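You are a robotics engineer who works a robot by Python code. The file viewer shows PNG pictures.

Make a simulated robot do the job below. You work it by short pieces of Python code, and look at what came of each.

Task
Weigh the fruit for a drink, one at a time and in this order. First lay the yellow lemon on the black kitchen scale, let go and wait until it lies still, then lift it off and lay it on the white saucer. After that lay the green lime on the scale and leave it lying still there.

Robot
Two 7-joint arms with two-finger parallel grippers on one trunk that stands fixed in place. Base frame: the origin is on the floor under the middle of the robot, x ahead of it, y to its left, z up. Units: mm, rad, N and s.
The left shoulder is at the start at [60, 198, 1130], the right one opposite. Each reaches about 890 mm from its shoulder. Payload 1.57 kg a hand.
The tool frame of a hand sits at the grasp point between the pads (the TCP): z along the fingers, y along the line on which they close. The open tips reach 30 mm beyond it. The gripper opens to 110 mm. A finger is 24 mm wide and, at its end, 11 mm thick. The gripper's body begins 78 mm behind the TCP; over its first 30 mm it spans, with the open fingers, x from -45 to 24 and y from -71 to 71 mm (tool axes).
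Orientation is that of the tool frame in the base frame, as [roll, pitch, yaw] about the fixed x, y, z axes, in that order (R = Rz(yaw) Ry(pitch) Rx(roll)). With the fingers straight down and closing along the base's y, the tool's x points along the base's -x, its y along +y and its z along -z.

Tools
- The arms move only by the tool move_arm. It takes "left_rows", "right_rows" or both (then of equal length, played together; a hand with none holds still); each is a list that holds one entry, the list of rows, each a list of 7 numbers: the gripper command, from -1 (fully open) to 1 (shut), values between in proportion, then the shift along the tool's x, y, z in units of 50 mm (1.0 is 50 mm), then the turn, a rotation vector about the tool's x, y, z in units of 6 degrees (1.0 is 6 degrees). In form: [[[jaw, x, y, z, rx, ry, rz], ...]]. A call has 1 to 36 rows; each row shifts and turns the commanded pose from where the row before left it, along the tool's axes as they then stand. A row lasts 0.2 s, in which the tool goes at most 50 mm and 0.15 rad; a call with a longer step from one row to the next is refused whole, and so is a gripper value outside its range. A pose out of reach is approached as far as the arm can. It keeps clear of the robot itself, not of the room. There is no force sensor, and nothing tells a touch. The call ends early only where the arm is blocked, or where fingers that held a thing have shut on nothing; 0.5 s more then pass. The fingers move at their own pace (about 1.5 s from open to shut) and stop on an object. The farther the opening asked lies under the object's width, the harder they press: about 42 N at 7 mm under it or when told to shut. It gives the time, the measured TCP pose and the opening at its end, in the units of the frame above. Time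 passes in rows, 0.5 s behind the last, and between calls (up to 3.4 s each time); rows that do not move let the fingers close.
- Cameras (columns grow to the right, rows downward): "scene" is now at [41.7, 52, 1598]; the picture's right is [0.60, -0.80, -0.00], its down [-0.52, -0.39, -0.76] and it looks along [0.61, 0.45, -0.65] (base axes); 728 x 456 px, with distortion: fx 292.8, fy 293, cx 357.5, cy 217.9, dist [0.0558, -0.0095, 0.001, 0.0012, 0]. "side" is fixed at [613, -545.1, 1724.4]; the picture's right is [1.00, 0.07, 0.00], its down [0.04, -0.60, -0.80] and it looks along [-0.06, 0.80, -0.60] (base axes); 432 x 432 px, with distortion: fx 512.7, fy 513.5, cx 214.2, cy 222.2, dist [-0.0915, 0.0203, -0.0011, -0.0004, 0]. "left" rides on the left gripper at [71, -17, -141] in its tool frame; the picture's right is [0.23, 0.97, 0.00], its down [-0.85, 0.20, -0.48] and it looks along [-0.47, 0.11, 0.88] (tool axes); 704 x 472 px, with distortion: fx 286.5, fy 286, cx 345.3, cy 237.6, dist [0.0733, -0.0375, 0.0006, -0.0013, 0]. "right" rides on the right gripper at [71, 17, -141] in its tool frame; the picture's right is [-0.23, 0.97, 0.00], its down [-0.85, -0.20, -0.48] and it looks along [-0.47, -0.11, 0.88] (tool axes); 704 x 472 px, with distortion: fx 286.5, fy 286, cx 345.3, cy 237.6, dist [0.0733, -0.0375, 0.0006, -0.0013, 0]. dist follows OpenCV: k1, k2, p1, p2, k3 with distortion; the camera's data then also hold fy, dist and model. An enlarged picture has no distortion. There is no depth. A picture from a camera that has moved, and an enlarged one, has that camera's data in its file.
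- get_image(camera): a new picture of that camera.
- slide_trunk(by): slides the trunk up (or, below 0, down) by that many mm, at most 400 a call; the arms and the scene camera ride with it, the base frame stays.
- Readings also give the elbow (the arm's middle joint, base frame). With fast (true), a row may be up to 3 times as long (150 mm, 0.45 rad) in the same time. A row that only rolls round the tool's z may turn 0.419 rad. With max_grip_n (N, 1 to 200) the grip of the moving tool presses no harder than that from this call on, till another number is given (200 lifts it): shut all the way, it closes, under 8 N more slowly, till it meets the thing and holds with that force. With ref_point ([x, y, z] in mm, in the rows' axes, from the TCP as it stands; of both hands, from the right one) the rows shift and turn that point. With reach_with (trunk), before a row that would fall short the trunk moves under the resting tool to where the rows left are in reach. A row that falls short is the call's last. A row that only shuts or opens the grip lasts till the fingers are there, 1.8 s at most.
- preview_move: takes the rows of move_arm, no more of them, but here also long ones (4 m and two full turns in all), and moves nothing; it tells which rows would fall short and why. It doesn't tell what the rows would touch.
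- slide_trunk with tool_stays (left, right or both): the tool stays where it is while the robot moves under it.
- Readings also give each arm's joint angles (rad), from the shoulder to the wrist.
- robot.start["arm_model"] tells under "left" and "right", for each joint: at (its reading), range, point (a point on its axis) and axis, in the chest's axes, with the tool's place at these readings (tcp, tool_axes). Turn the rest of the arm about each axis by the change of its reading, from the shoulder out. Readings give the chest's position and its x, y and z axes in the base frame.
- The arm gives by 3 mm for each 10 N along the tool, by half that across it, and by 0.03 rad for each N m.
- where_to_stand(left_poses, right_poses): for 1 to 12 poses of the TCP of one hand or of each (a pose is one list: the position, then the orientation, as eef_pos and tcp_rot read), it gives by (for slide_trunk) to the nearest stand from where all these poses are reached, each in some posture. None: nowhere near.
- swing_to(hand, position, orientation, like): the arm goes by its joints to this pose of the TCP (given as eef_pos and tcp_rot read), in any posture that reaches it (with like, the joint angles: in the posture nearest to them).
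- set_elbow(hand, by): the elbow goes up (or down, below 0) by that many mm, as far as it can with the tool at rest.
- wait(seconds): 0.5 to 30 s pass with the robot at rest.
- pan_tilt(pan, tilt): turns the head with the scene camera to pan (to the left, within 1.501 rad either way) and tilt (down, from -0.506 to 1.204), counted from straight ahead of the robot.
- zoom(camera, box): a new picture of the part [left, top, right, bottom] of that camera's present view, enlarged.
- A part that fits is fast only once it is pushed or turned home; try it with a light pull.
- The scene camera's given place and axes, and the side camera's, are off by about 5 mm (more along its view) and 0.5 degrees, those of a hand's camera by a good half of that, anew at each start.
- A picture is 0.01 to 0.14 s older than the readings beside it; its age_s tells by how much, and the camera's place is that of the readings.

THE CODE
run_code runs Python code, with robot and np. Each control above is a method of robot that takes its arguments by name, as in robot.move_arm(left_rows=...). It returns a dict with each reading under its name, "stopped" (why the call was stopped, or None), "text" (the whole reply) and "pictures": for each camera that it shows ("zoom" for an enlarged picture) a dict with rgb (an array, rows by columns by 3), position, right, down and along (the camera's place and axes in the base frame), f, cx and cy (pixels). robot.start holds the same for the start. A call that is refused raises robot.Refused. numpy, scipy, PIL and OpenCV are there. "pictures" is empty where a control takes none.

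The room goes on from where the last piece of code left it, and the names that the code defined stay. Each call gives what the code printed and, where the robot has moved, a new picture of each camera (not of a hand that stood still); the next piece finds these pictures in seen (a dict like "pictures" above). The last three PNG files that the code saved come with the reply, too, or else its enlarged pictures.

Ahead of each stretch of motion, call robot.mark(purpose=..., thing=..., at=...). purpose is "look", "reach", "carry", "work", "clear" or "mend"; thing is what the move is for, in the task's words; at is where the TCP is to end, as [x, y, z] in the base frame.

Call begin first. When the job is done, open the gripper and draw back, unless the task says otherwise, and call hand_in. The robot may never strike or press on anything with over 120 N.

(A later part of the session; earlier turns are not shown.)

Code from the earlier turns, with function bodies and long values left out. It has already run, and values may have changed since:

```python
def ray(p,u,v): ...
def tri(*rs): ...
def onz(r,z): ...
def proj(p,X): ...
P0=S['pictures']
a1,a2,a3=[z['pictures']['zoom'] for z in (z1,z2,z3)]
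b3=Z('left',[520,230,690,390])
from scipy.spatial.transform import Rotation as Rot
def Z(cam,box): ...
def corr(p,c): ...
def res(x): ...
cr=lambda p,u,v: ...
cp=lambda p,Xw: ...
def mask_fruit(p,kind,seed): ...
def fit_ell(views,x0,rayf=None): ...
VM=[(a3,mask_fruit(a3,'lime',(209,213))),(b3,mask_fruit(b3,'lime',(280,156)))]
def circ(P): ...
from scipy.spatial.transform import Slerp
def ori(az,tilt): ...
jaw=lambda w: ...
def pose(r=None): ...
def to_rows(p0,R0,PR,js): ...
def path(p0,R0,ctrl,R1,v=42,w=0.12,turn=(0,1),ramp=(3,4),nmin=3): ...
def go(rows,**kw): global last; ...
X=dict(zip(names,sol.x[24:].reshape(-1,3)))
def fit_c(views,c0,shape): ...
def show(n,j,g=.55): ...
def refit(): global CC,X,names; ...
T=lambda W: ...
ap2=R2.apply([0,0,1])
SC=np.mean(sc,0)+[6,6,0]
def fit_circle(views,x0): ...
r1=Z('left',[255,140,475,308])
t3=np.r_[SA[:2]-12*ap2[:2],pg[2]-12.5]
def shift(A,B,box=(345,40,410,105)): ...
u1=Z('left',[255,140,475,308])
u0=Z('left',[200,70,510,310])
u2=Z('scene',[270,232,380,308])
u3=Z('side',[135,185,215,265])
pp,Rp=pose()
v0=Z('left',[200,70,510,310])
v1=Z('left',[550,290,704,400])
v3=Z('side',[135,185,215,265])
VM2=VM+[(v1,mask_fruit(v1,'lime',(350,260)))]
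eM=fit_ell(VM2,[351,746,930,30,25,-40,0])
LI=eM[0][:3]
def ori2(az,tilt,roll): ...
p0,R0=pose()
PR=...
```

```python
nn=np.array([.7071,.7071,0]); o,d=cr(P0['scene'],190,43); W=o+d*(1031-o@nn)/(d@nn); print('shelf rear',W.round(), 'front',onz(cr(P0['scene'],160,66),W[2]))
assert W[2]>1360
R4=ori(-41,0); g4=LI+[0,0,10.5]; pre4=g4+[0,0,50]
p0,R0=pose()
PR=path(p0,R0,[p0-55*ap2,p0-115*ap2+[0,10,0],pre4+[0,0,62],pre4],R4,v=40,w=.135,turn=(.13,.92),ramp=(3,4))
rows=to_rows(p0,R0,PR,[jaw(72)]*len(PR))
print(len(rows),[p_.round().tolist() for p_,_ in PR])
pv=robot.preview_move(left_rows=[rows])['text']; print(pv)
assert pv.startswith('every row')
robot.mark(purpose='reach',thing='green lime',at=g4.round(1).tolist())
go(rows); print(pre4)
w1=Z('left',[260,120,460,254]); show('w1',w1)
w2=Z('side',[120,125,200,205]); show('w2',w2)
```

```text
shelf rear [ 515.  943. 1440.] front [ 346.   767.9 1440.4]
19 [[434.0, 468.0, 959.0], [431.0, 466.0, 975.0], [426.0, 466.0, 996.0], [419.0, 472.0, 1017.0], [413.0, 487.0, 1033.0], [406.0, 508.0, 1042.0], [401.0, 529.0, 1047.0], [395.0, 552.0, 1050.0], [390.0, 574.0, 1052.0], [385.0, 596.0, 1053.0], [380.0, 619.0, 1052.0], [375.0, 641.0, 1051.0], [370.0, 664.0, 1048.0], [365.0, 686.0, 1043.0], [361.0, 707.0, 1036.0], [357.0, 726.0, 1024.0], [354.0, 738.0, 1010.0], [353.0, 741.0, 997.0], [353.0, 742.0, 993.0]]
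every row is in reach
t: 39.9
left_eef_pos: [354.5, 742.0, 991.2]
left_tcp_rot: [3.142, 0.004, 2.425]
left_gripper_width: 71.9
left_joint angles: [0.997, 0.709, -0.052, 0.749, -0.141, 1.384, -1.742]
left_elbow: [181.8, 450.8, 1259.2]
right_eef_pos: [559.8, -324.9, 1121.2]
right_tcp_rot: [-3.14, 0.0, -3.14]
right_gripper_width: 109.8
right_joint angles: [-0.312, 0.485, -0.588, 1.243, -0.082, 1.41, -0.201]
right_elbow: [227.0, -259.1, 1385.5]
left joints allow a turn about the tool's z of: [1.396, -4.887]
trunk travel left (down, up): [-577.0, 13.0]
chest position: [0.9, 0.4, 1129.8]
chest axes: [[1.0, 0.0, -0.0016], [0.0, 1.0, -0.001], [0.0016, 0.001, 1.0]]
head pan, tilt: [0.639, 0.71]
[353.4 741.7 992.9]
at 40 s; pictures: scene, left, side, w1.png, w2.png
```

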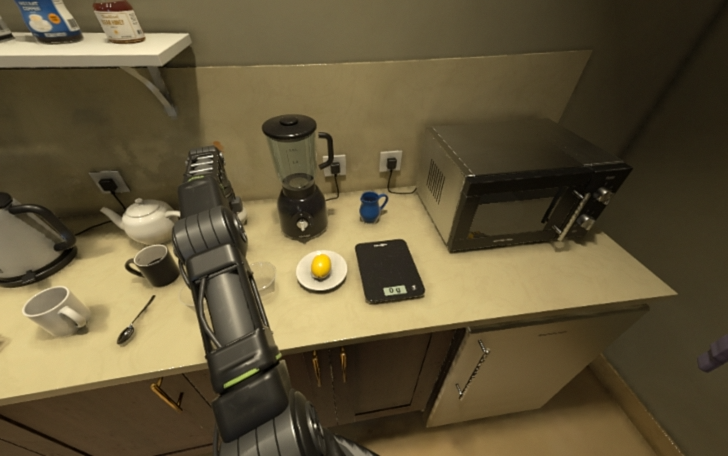

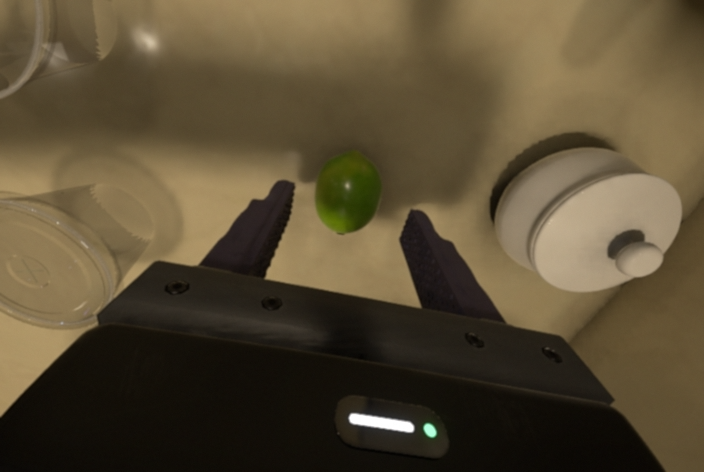

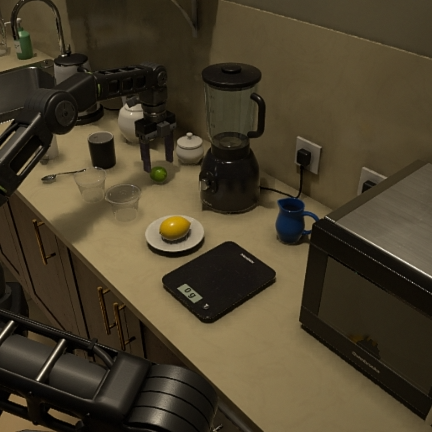

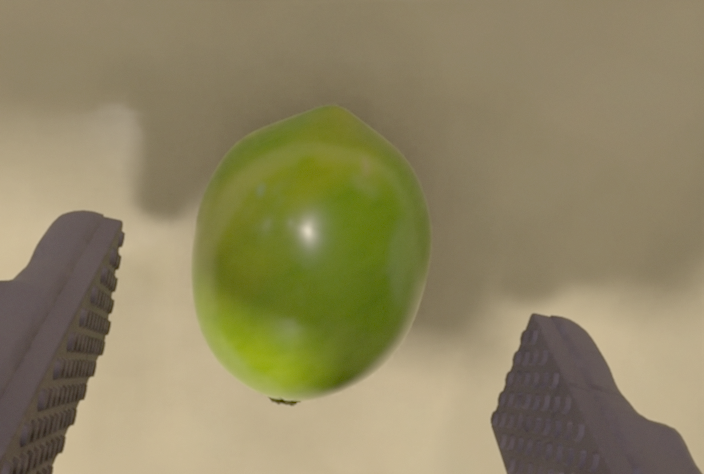

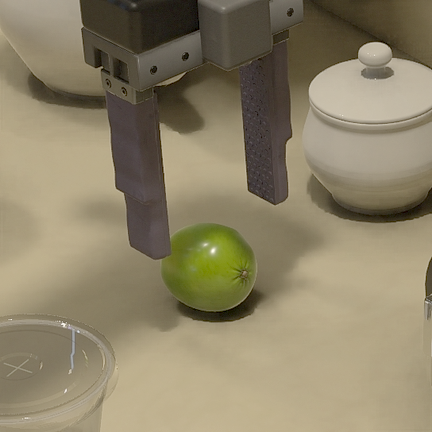

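```python
p,R=pose()
wc=np.array([(280,120),(235,145),(205,192),(193,250),(197,315),(222,364),(262,394),(310,399),(365,374),(408,325),(429,265),(428,205),(408,162),(372,129)])
e=fit_ell(VM2+[(w1,wc)],eM[0]); print(e,T(e[0][:3]))
c,er=fit_c([(w1,wc)],LI,eM[0][3:]); print(c,T(c),er)
print([T(onz(cr(w1,*uv),932)).tolist() for uv in list(wc)+[(334,104)]], T(onz(cr(w1,285,401),939.4)),T(X['limestem']))
for t in [(-12,-36,30),(-12,-47,30),(12,-47,30),(-12,36,30),(12,36,30)]: print(t,cp(w2,p+R.apply(t)).round())
print('cupbase',tri(cr(P0['left'],558,155),cr(seen['left']|{'cam':'left'},98,60)))
```

```text
(array([353.4, 741.7, 932.4,  28.2,  23.8, -42. , -14.4]), np.float64(0.52)) [ 0.9 -0.9 58.8]
[352.7 742.1 934.2] [ 1.7 -1.1 57. ] 0.42
[[26.3, -12.7, 59.1], [19.7, -20.0, 59.1], [9.4, -23.9, 59.2], [-2.8, -24.0, 59.2], [-16.5, -20.5, 59.3], [-26.4, -13.4, 59.3], [-31.4, -3.6, 59.3], [-30.1, 6.8, 59.3], [-21.5, 16.8, 59.3], [-8.4, 22.5, 59.2], [5.3, 22.8, 59.2], [17.1, 19.0, 59.1], [24.3, 12.9, 59.1], [28.7, 4.5, 59.1], [31.5, -3.6, 59.1]] [-28.1   0.9  51.9] [-27.4   0.9  51.8]
(-12, -36, 30) [[169. 252.]]
(-12, -47, 30) [[153. 260.]]
(12, -47, 30) [[125. 243.]]
(-12, 36, 30) [[272. 205.]]
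(12, 36, 30) [[243. 189.]]
cupbase (array([206.9, 633.8, 901.3]), [0.2, 0.2])
at 40 s; pictures: none, as the robot has not moved
```

```python
p0,R0=pose()
g4=p0+R0.apply([1.0,-1.3,49.8])
PR=path(p0,R0,[g4],R0,v=18,ramp=(2,3))
robot.mark(purpose='reach',thing='green lime',at=g4.round(1).tolist())
go(to_rows(p0,R0,PR,[jaw(64)]*len(PR))+[[1,0,0,0,0,0,0]],max_grip_n=25); print(g4)
x1=Z('left',[255,140,475,308]); show('x1',x1)
x2=Z('side',[120,125,200,205]); show('x2',x2)
```

```text
t: 42.4
left_eef_pos: [351.7, 740.8, 940.7]
left_tcp_rot: [-3.137, 0.004, 2.428]
left_gripper_width: 43.5
left_joint angles: [1.014, 0.744, -0.052, 0.829, -0.138, 1.271, -1.742]
left_elbow: [177.7, 455.5, 1249.3]
right_eef_pos: [559.7, -324.9, 1121.2]
right_tcp_rot: [-3.14, 0.0, -3.14]
right_gripper_width: 109.8
right_joint angles: [-0.312, 0.485, -0.588, 1.243, -0.082, 1.41, -0.201]
right_elbow: [227.0, -259.1, 1385.5]
left joints allow a turn about the tool's z of: [1.396, -5.061]
trunk travel left (down, up): [-577.0, 13.0]
chest position: [0.9, 0.3, 1129.8]
chest axes: [[1.0, 0.0, -0.0016], [0.0, 1.0, -0.001], [0.0016, 0.001, 1.0]]
head pan, tilt: [0.639, 0.71]
[353.02897329 741.53041833 941.39693209]
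at 42 s; pictures: scene, left, side, x1.png, x2.png
```

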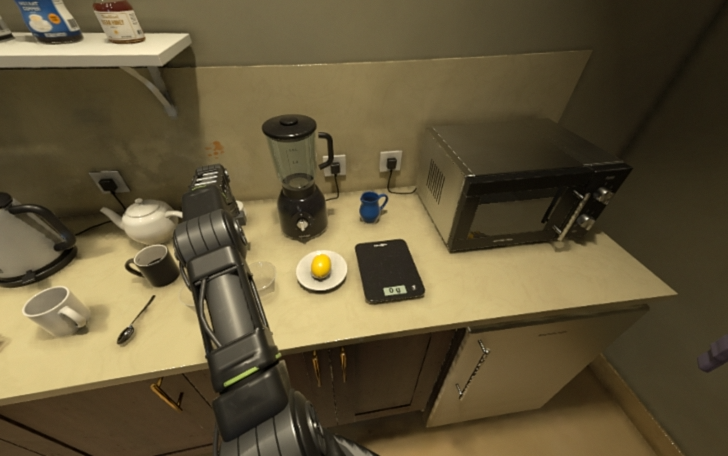

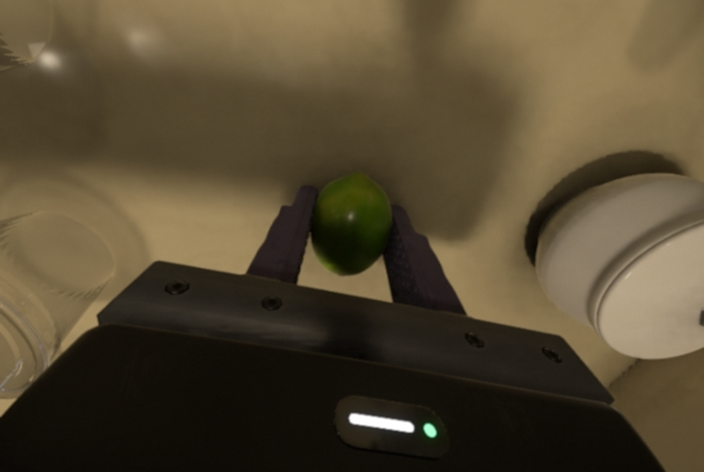

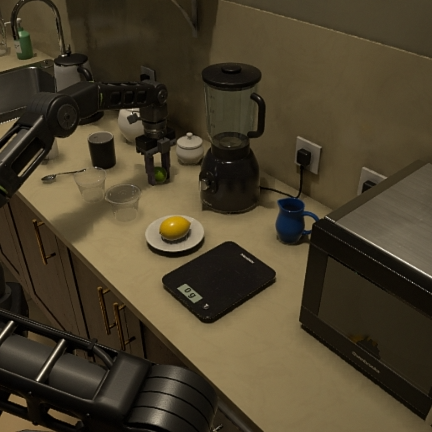

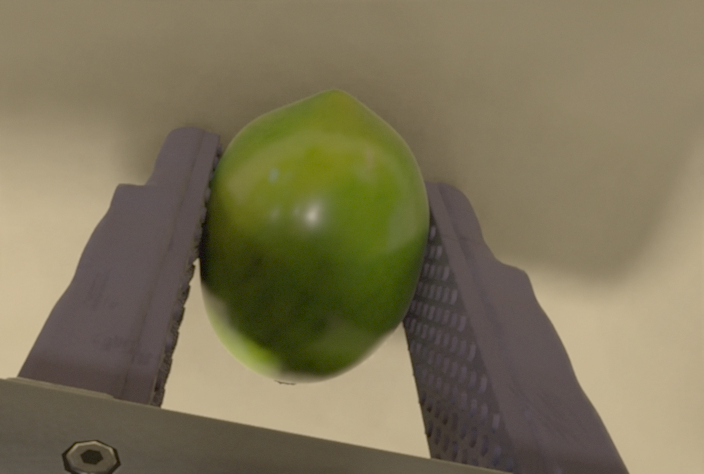

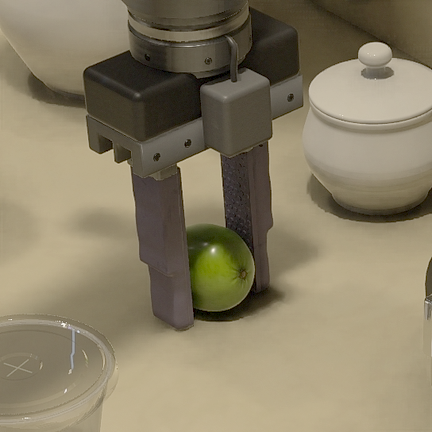

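```python
pg,Rg=pose(); p0,R0=pg,Rg
t4=np.r_[SC[:2],pg[2]+18]
PR=path(p0,R0,[p0+[0,0,60],[360,660,1045],[395,450,1050],t4+[0,0,85],t4+[0,0,8]],R0,v=35,ramp=(4,4))
rows=to_rows(p0,R0,PR,[1]*len(PR))
print(len(rows),[p_.round().tolist() for p_,_ in PR])
dm=min(np.linalg.norm((p_+R0.apply([x,y,0]))[:2]-[565,664]) for p_,_ in PR for x in(-45,24) for y in (-71,71)); print('blender',dm)
pv=robot.preview_move(left_rows=[rows])['text']; print(pv)
assert pv.startswith('every row') and dm>110
robot.mark(purpose='carry',thing='green lime',at=t4.round(1).tolist())
go(rows); print(t4)
y1=Z('left',[255,140,475,308]); show('y1',np.hstack([x1['rgb'],y1['rgb']]))
y2_=Z('scene',[340,228,450,308]); show('y2',y2_)
y3=Z('side',[172,232,262,322]); show('y3',y3)
```

```text
20 [[352.0, 741.0, 947.0], [352.0, 738.0, 966.0], [353.0, 727.0, 992.0], [356.0, 703.0, 1014.0], [360.0, 672.0, 1028.0], [365.0, 639.0, 1036.0], [370.0, 606.0, 1041.0], [377.0, 573.0, 1045.0], [387.0, 541.0, 1047.0], [399.0, 509.0, 1047.0], [415.0, 479.0, 1048.0], [434.0, 451.0, 1048.0], [455.0, 425.0, 1047.0], [478.0, 400.0, 1045.0], [503.0, 377.0, 1040.0], [527.0, 356.0, 1031.0], [549.0, 338.0, 1014.0], [562.0, 328.0, 992.0], [565.0, 325.0, 973.0], [566.0, 325.0, 967.0]]
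blender 119.3242596775359
every row is in reach
t: 47.0
left_eef_pos: [565.3, 325.1, 965.3]
left_tcp_rot: [-3.137, 0.002, 2.428]
left_gripper_width: 43.4
left_joint angles: [0.279, 0.574, 0.136, 1.478, -0.473, 1.079, -0.658]
left_elbow: [252.6, 328.3, 1340.5]
right_eef_pos: [559.8, -325.8, 1121.0]
right_tcp_rot: [3.141, 0.0, -3.14]
right_gripper_width: 109.8
right_joint angles: [-0.314, 0.483, -0.588, 1.244, -0.082, 1.41, -0.199]
right_elbow: [227.8, -255.5, 1384.2]
left joints allow a turn about the tool's z of: [2.618, -4.538]
trunk travel left (down, up): [-577.0, 13.0]
chest position: [2.6, 0.0, 1129.0]
chest axes: [[1.0, -0.0001, -0.0022], [0.0001, 1.0, -0.0002], [0.0022, 0.0002, 1.0]]
head pan, tilt: [0.639, 0.71]
[565.7   325.225 958.7  ]
at 47 s; pictures: scene, left, side, y1.png, y2.png, y3.png
```

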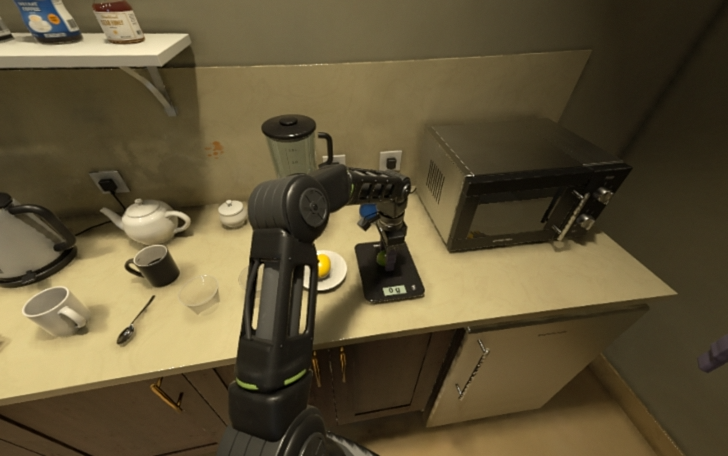

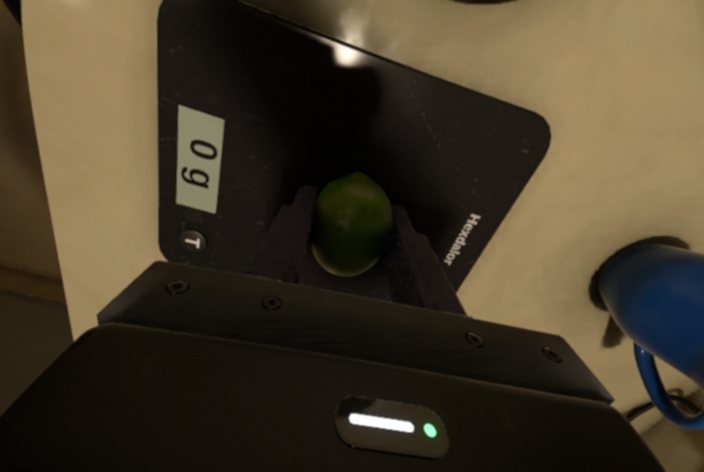

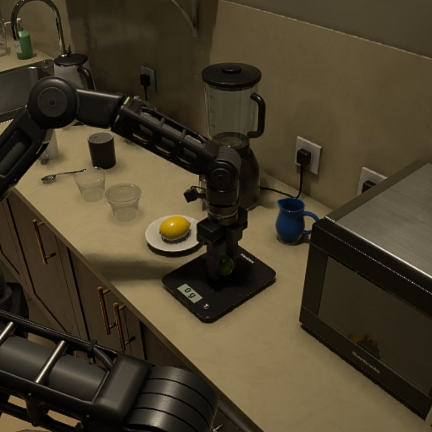

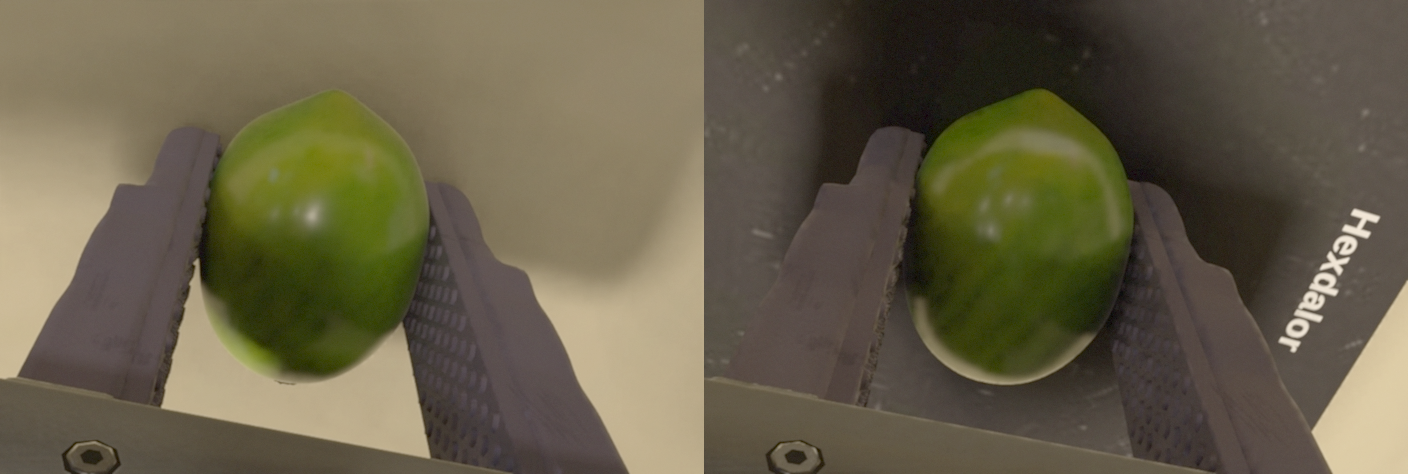

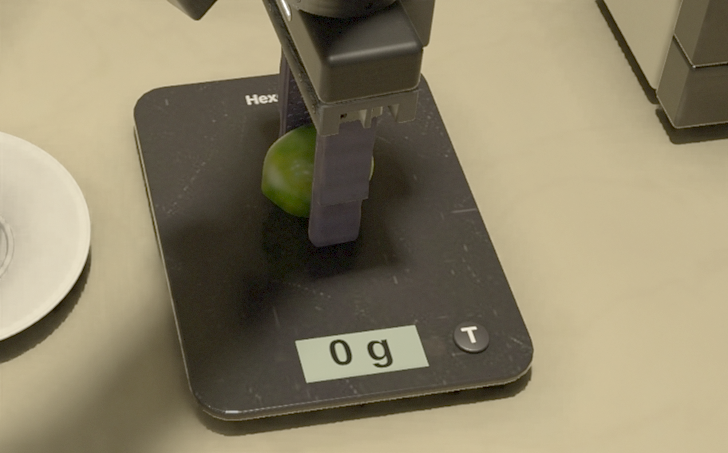

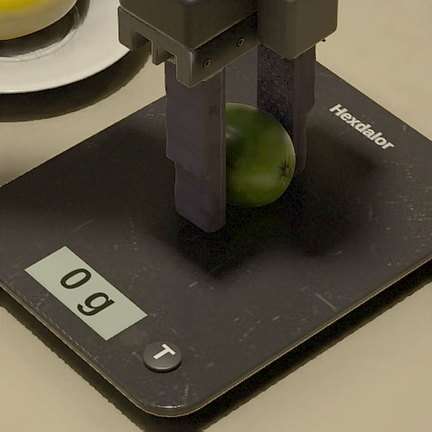

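```python
p0,R0=pose()
go(to_rows(p0,R0,[(p0-[0,0,4.2],R0),(p0-[0,0,7.0],R0)],[1,1]))
zA=Z('scene',[340,228,450,308])
pp,Rp=pose()
fin=pp+[-70,-40,150]
robot.mark(purpose='clear',thing='green lime',at=fin.round(1).tolist())
go([[jaw(74),0,0,0,0,0,0]])
zB=Z('scene',[340,228,450,308]); show('zA',np.hstack([zA['rgb'],zB['rgb']]))
zC=Z('left',[255,140,475,308]); show('zC',zC)
```

```text
t: 48.0
left_eef_pos: [565.9, 323.0, 958.1]
left_tcp_rot: [-3.138, 0.004, 2.428]
left_gripper_width: 43.4
left_joint angles: [0.279, 0.583, 0.133, 1.484, -0.476, 1.065, -0.654]
left_elbow: [254.2, 326.5, 1337.1]
right_eef_pos: [559.8, -325.8, 1120.9]
right_tcp_rot: [3.141, 0.0, -3.14]
right_gripper_width: 109.8
right_joint angles: [-0.314, 0.483, -0.588, 1.244, -0.082, 1.408, -0.199]
right_elbow: [226.9, -255.0, 1384.1]
left joints allow a turn about the tool's z of: [2.618, -4.538]
trunk travel left (down, up): [-577.0, 13.0]
chest position: [2.6, -0.1, 1129.0]
chest axes: [[1.0, 0.0, -0.0021], [0.0, 1.0, -0.0001], [0.0021, 0.0001, 1.0]]
head pan, tilt: [0.639, 0.71]
t: 49.0
left_eef_pos: [566.5, 324.1, 958.2]
left_tcp_rot: [-3.141, 0.002, 2.428]
left_gripper_width: 74.1
left_joint angles: [0.279, 0.583, 0.133, 1.485, -0.478, 1.063, -0.654]
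left_elbow: [254.2, 326.5, 1337.1]
right_eef_pos: [559.8, -325.9, 1120.9]
right_tcp_rot: [3.141, 0.0, -3.14]
right_gripper_width: 109.8
right_joint angles: [-0.312, 0.483, -0.588, 1.244, -0.082, 1.41, -0.199]
right_elbow: [225.3, -255.4, 1384.4]
left joints allow a turn about the tool's z of: [2.618, -4.538]
trunk travel left (down, up): [-577.0, 13.0]
chest position: [2.4, -0.2, 1129.0]
chest axes: [[1.0, 0.0, -0.0019], [0.0, 1.0, 0.0], [0.0019, 0.0, 1.0]]
head pan, tilt: [0.639, 0.71]
at 49 s; pictures: scene, left, side, zA.png, zC.png
```

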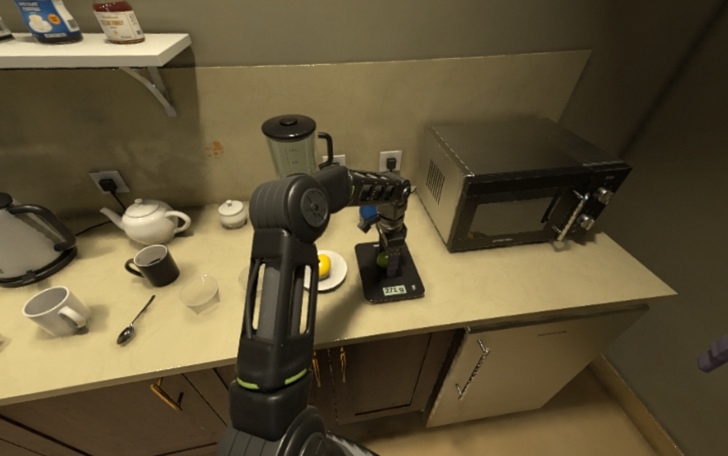

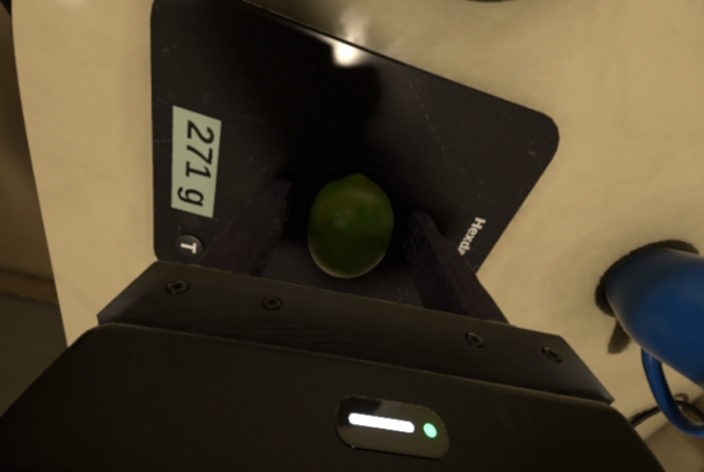

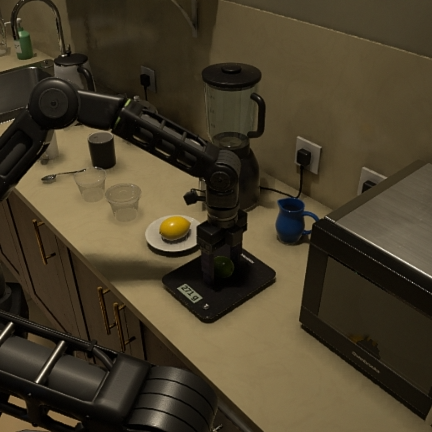

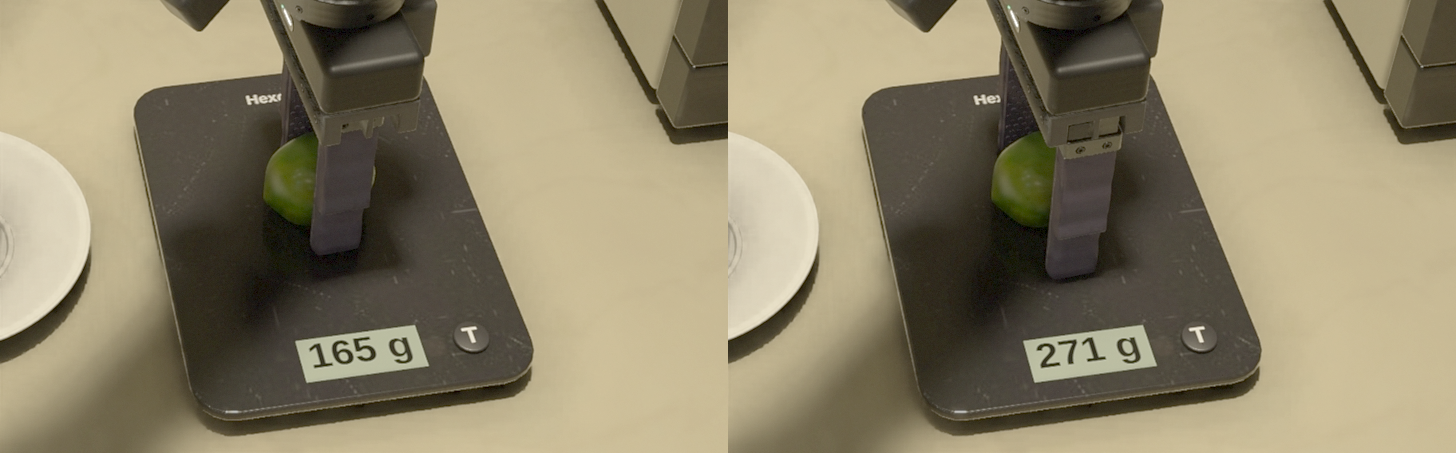

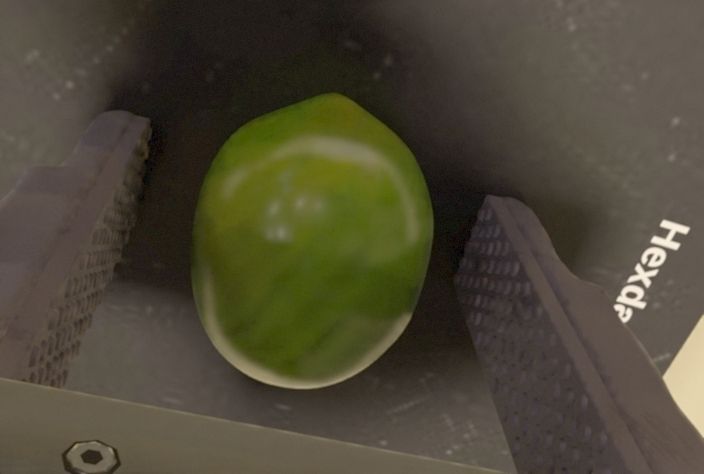

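```python
p0,R0=pose()
PR=path(p0,R0,[p0+[0,0,60],p0+[0,0,115],fin],R0,v=34,ramp=(3,3))
rows=to_rows(p0,R0,PR,[jaw(74)]*2+[-1]*(len(PR)-2))
pv=robot.preview_move(left_rows=[rows])['text']; print(pv)
go(rows)
F0=Z('scene',[290,228,450,328])
last=robot.wait(seconds=3)
F1=Z('scene',[290,228,450,328]); show('F',np.hstack([F0['rgb'],F1['rgb']]),.8)
sd=robot.get_image(camera='side')['pictures']['side']['rgb']
show('G',np.hstack([P0['side']['rgb'],sd]),.7)
show('H',Z('side',[140,205,285,330]),.7)
```

```text
every row is in reach
t: 51.0
left_eef_pos: [493.6, 283.2, 1107.9]
left_tcp_rot: [-3.139, 0.002, 2.428]
left_gripper_width: 109.3
left_joint angles: [0.178, 0.209, 0.194, 1.637, -0.4, 1.319, -0.599]
left_elbow: [158.3, 311.6, 1401.2]
right_eef_pos: [559.9, -325.9, 1120.9]
right_tcp_rot: [3.141, -0.002, -3.14]
right_gripper_width: 109.8
right_joint angles: [-0.312, 0.485, -0.588, 1.243, -0.082, 1.41, -0.201]
right_elbow: [225.3, -255.4, 1384.4]
left joints allow a turn about the tool's z of: [2.443, -3.665]
trunk travel left (down, up): [-577.0, 13.0]
chest position: [2.2, -0.2, 1129.0]
chest axes: [[1.0, 0.0, -0.0018], [0.0, 1.0, 0.0], [0.0018, 0.0, 1.0]]
head pan, tilt: [0.639, 0.71]
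at 54 s; pictures: scene, left, side, F.png, G.png, H.png
```

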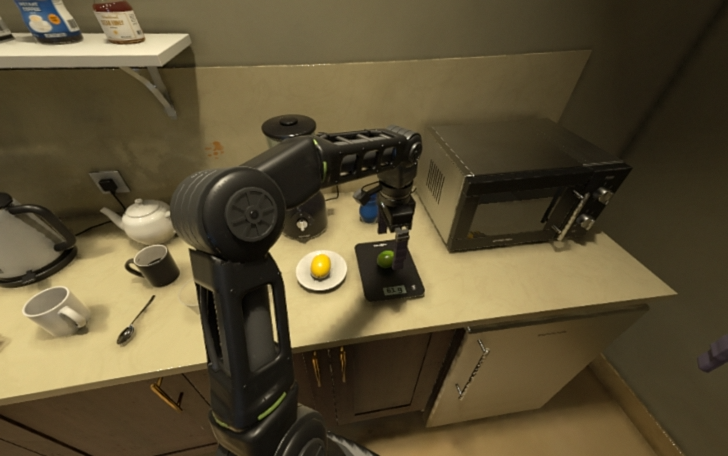

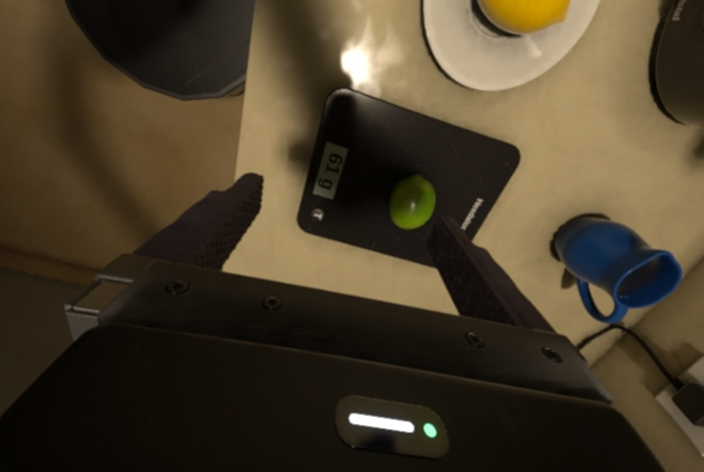

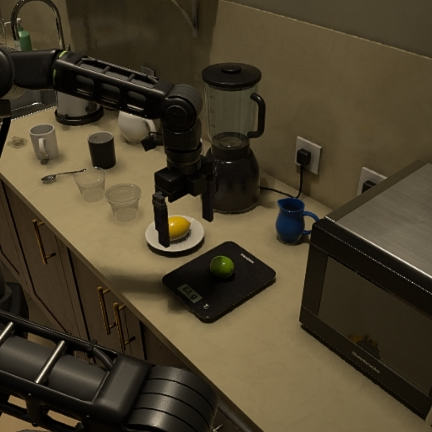

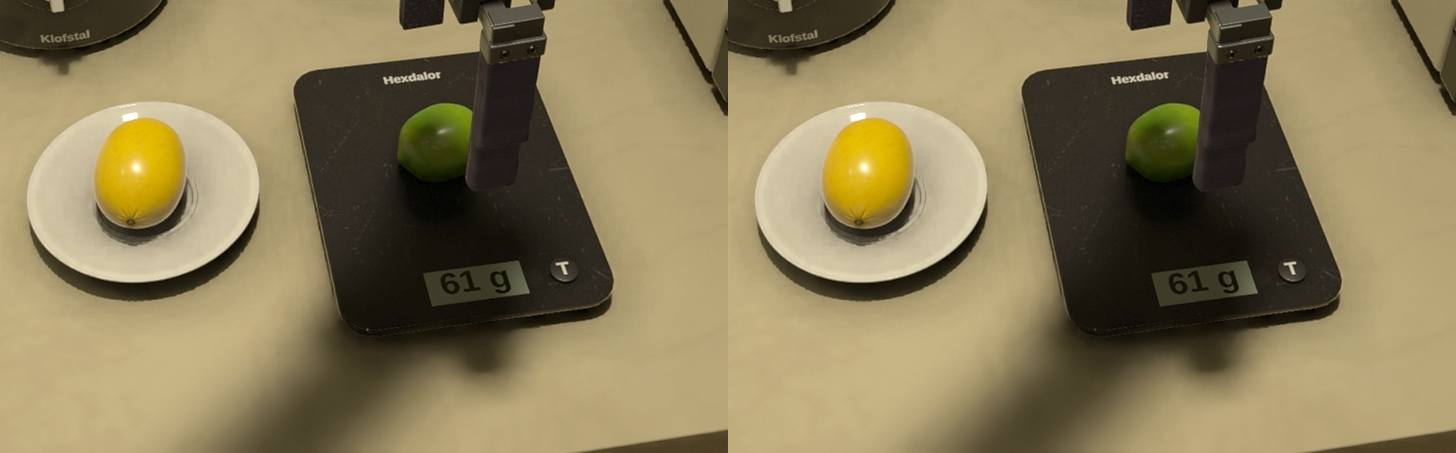

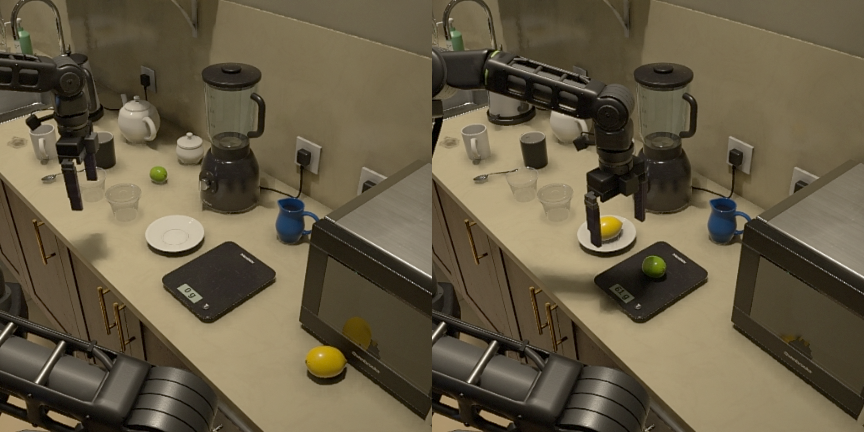

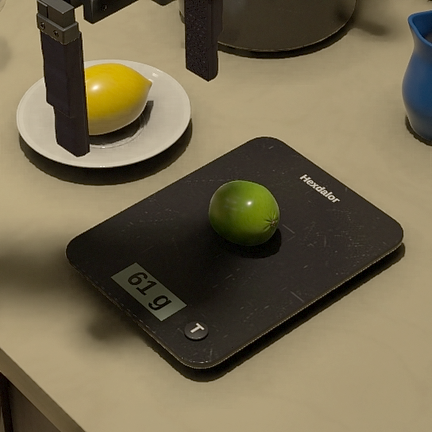

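Request:
hand_in()

```text
Handed in.
```

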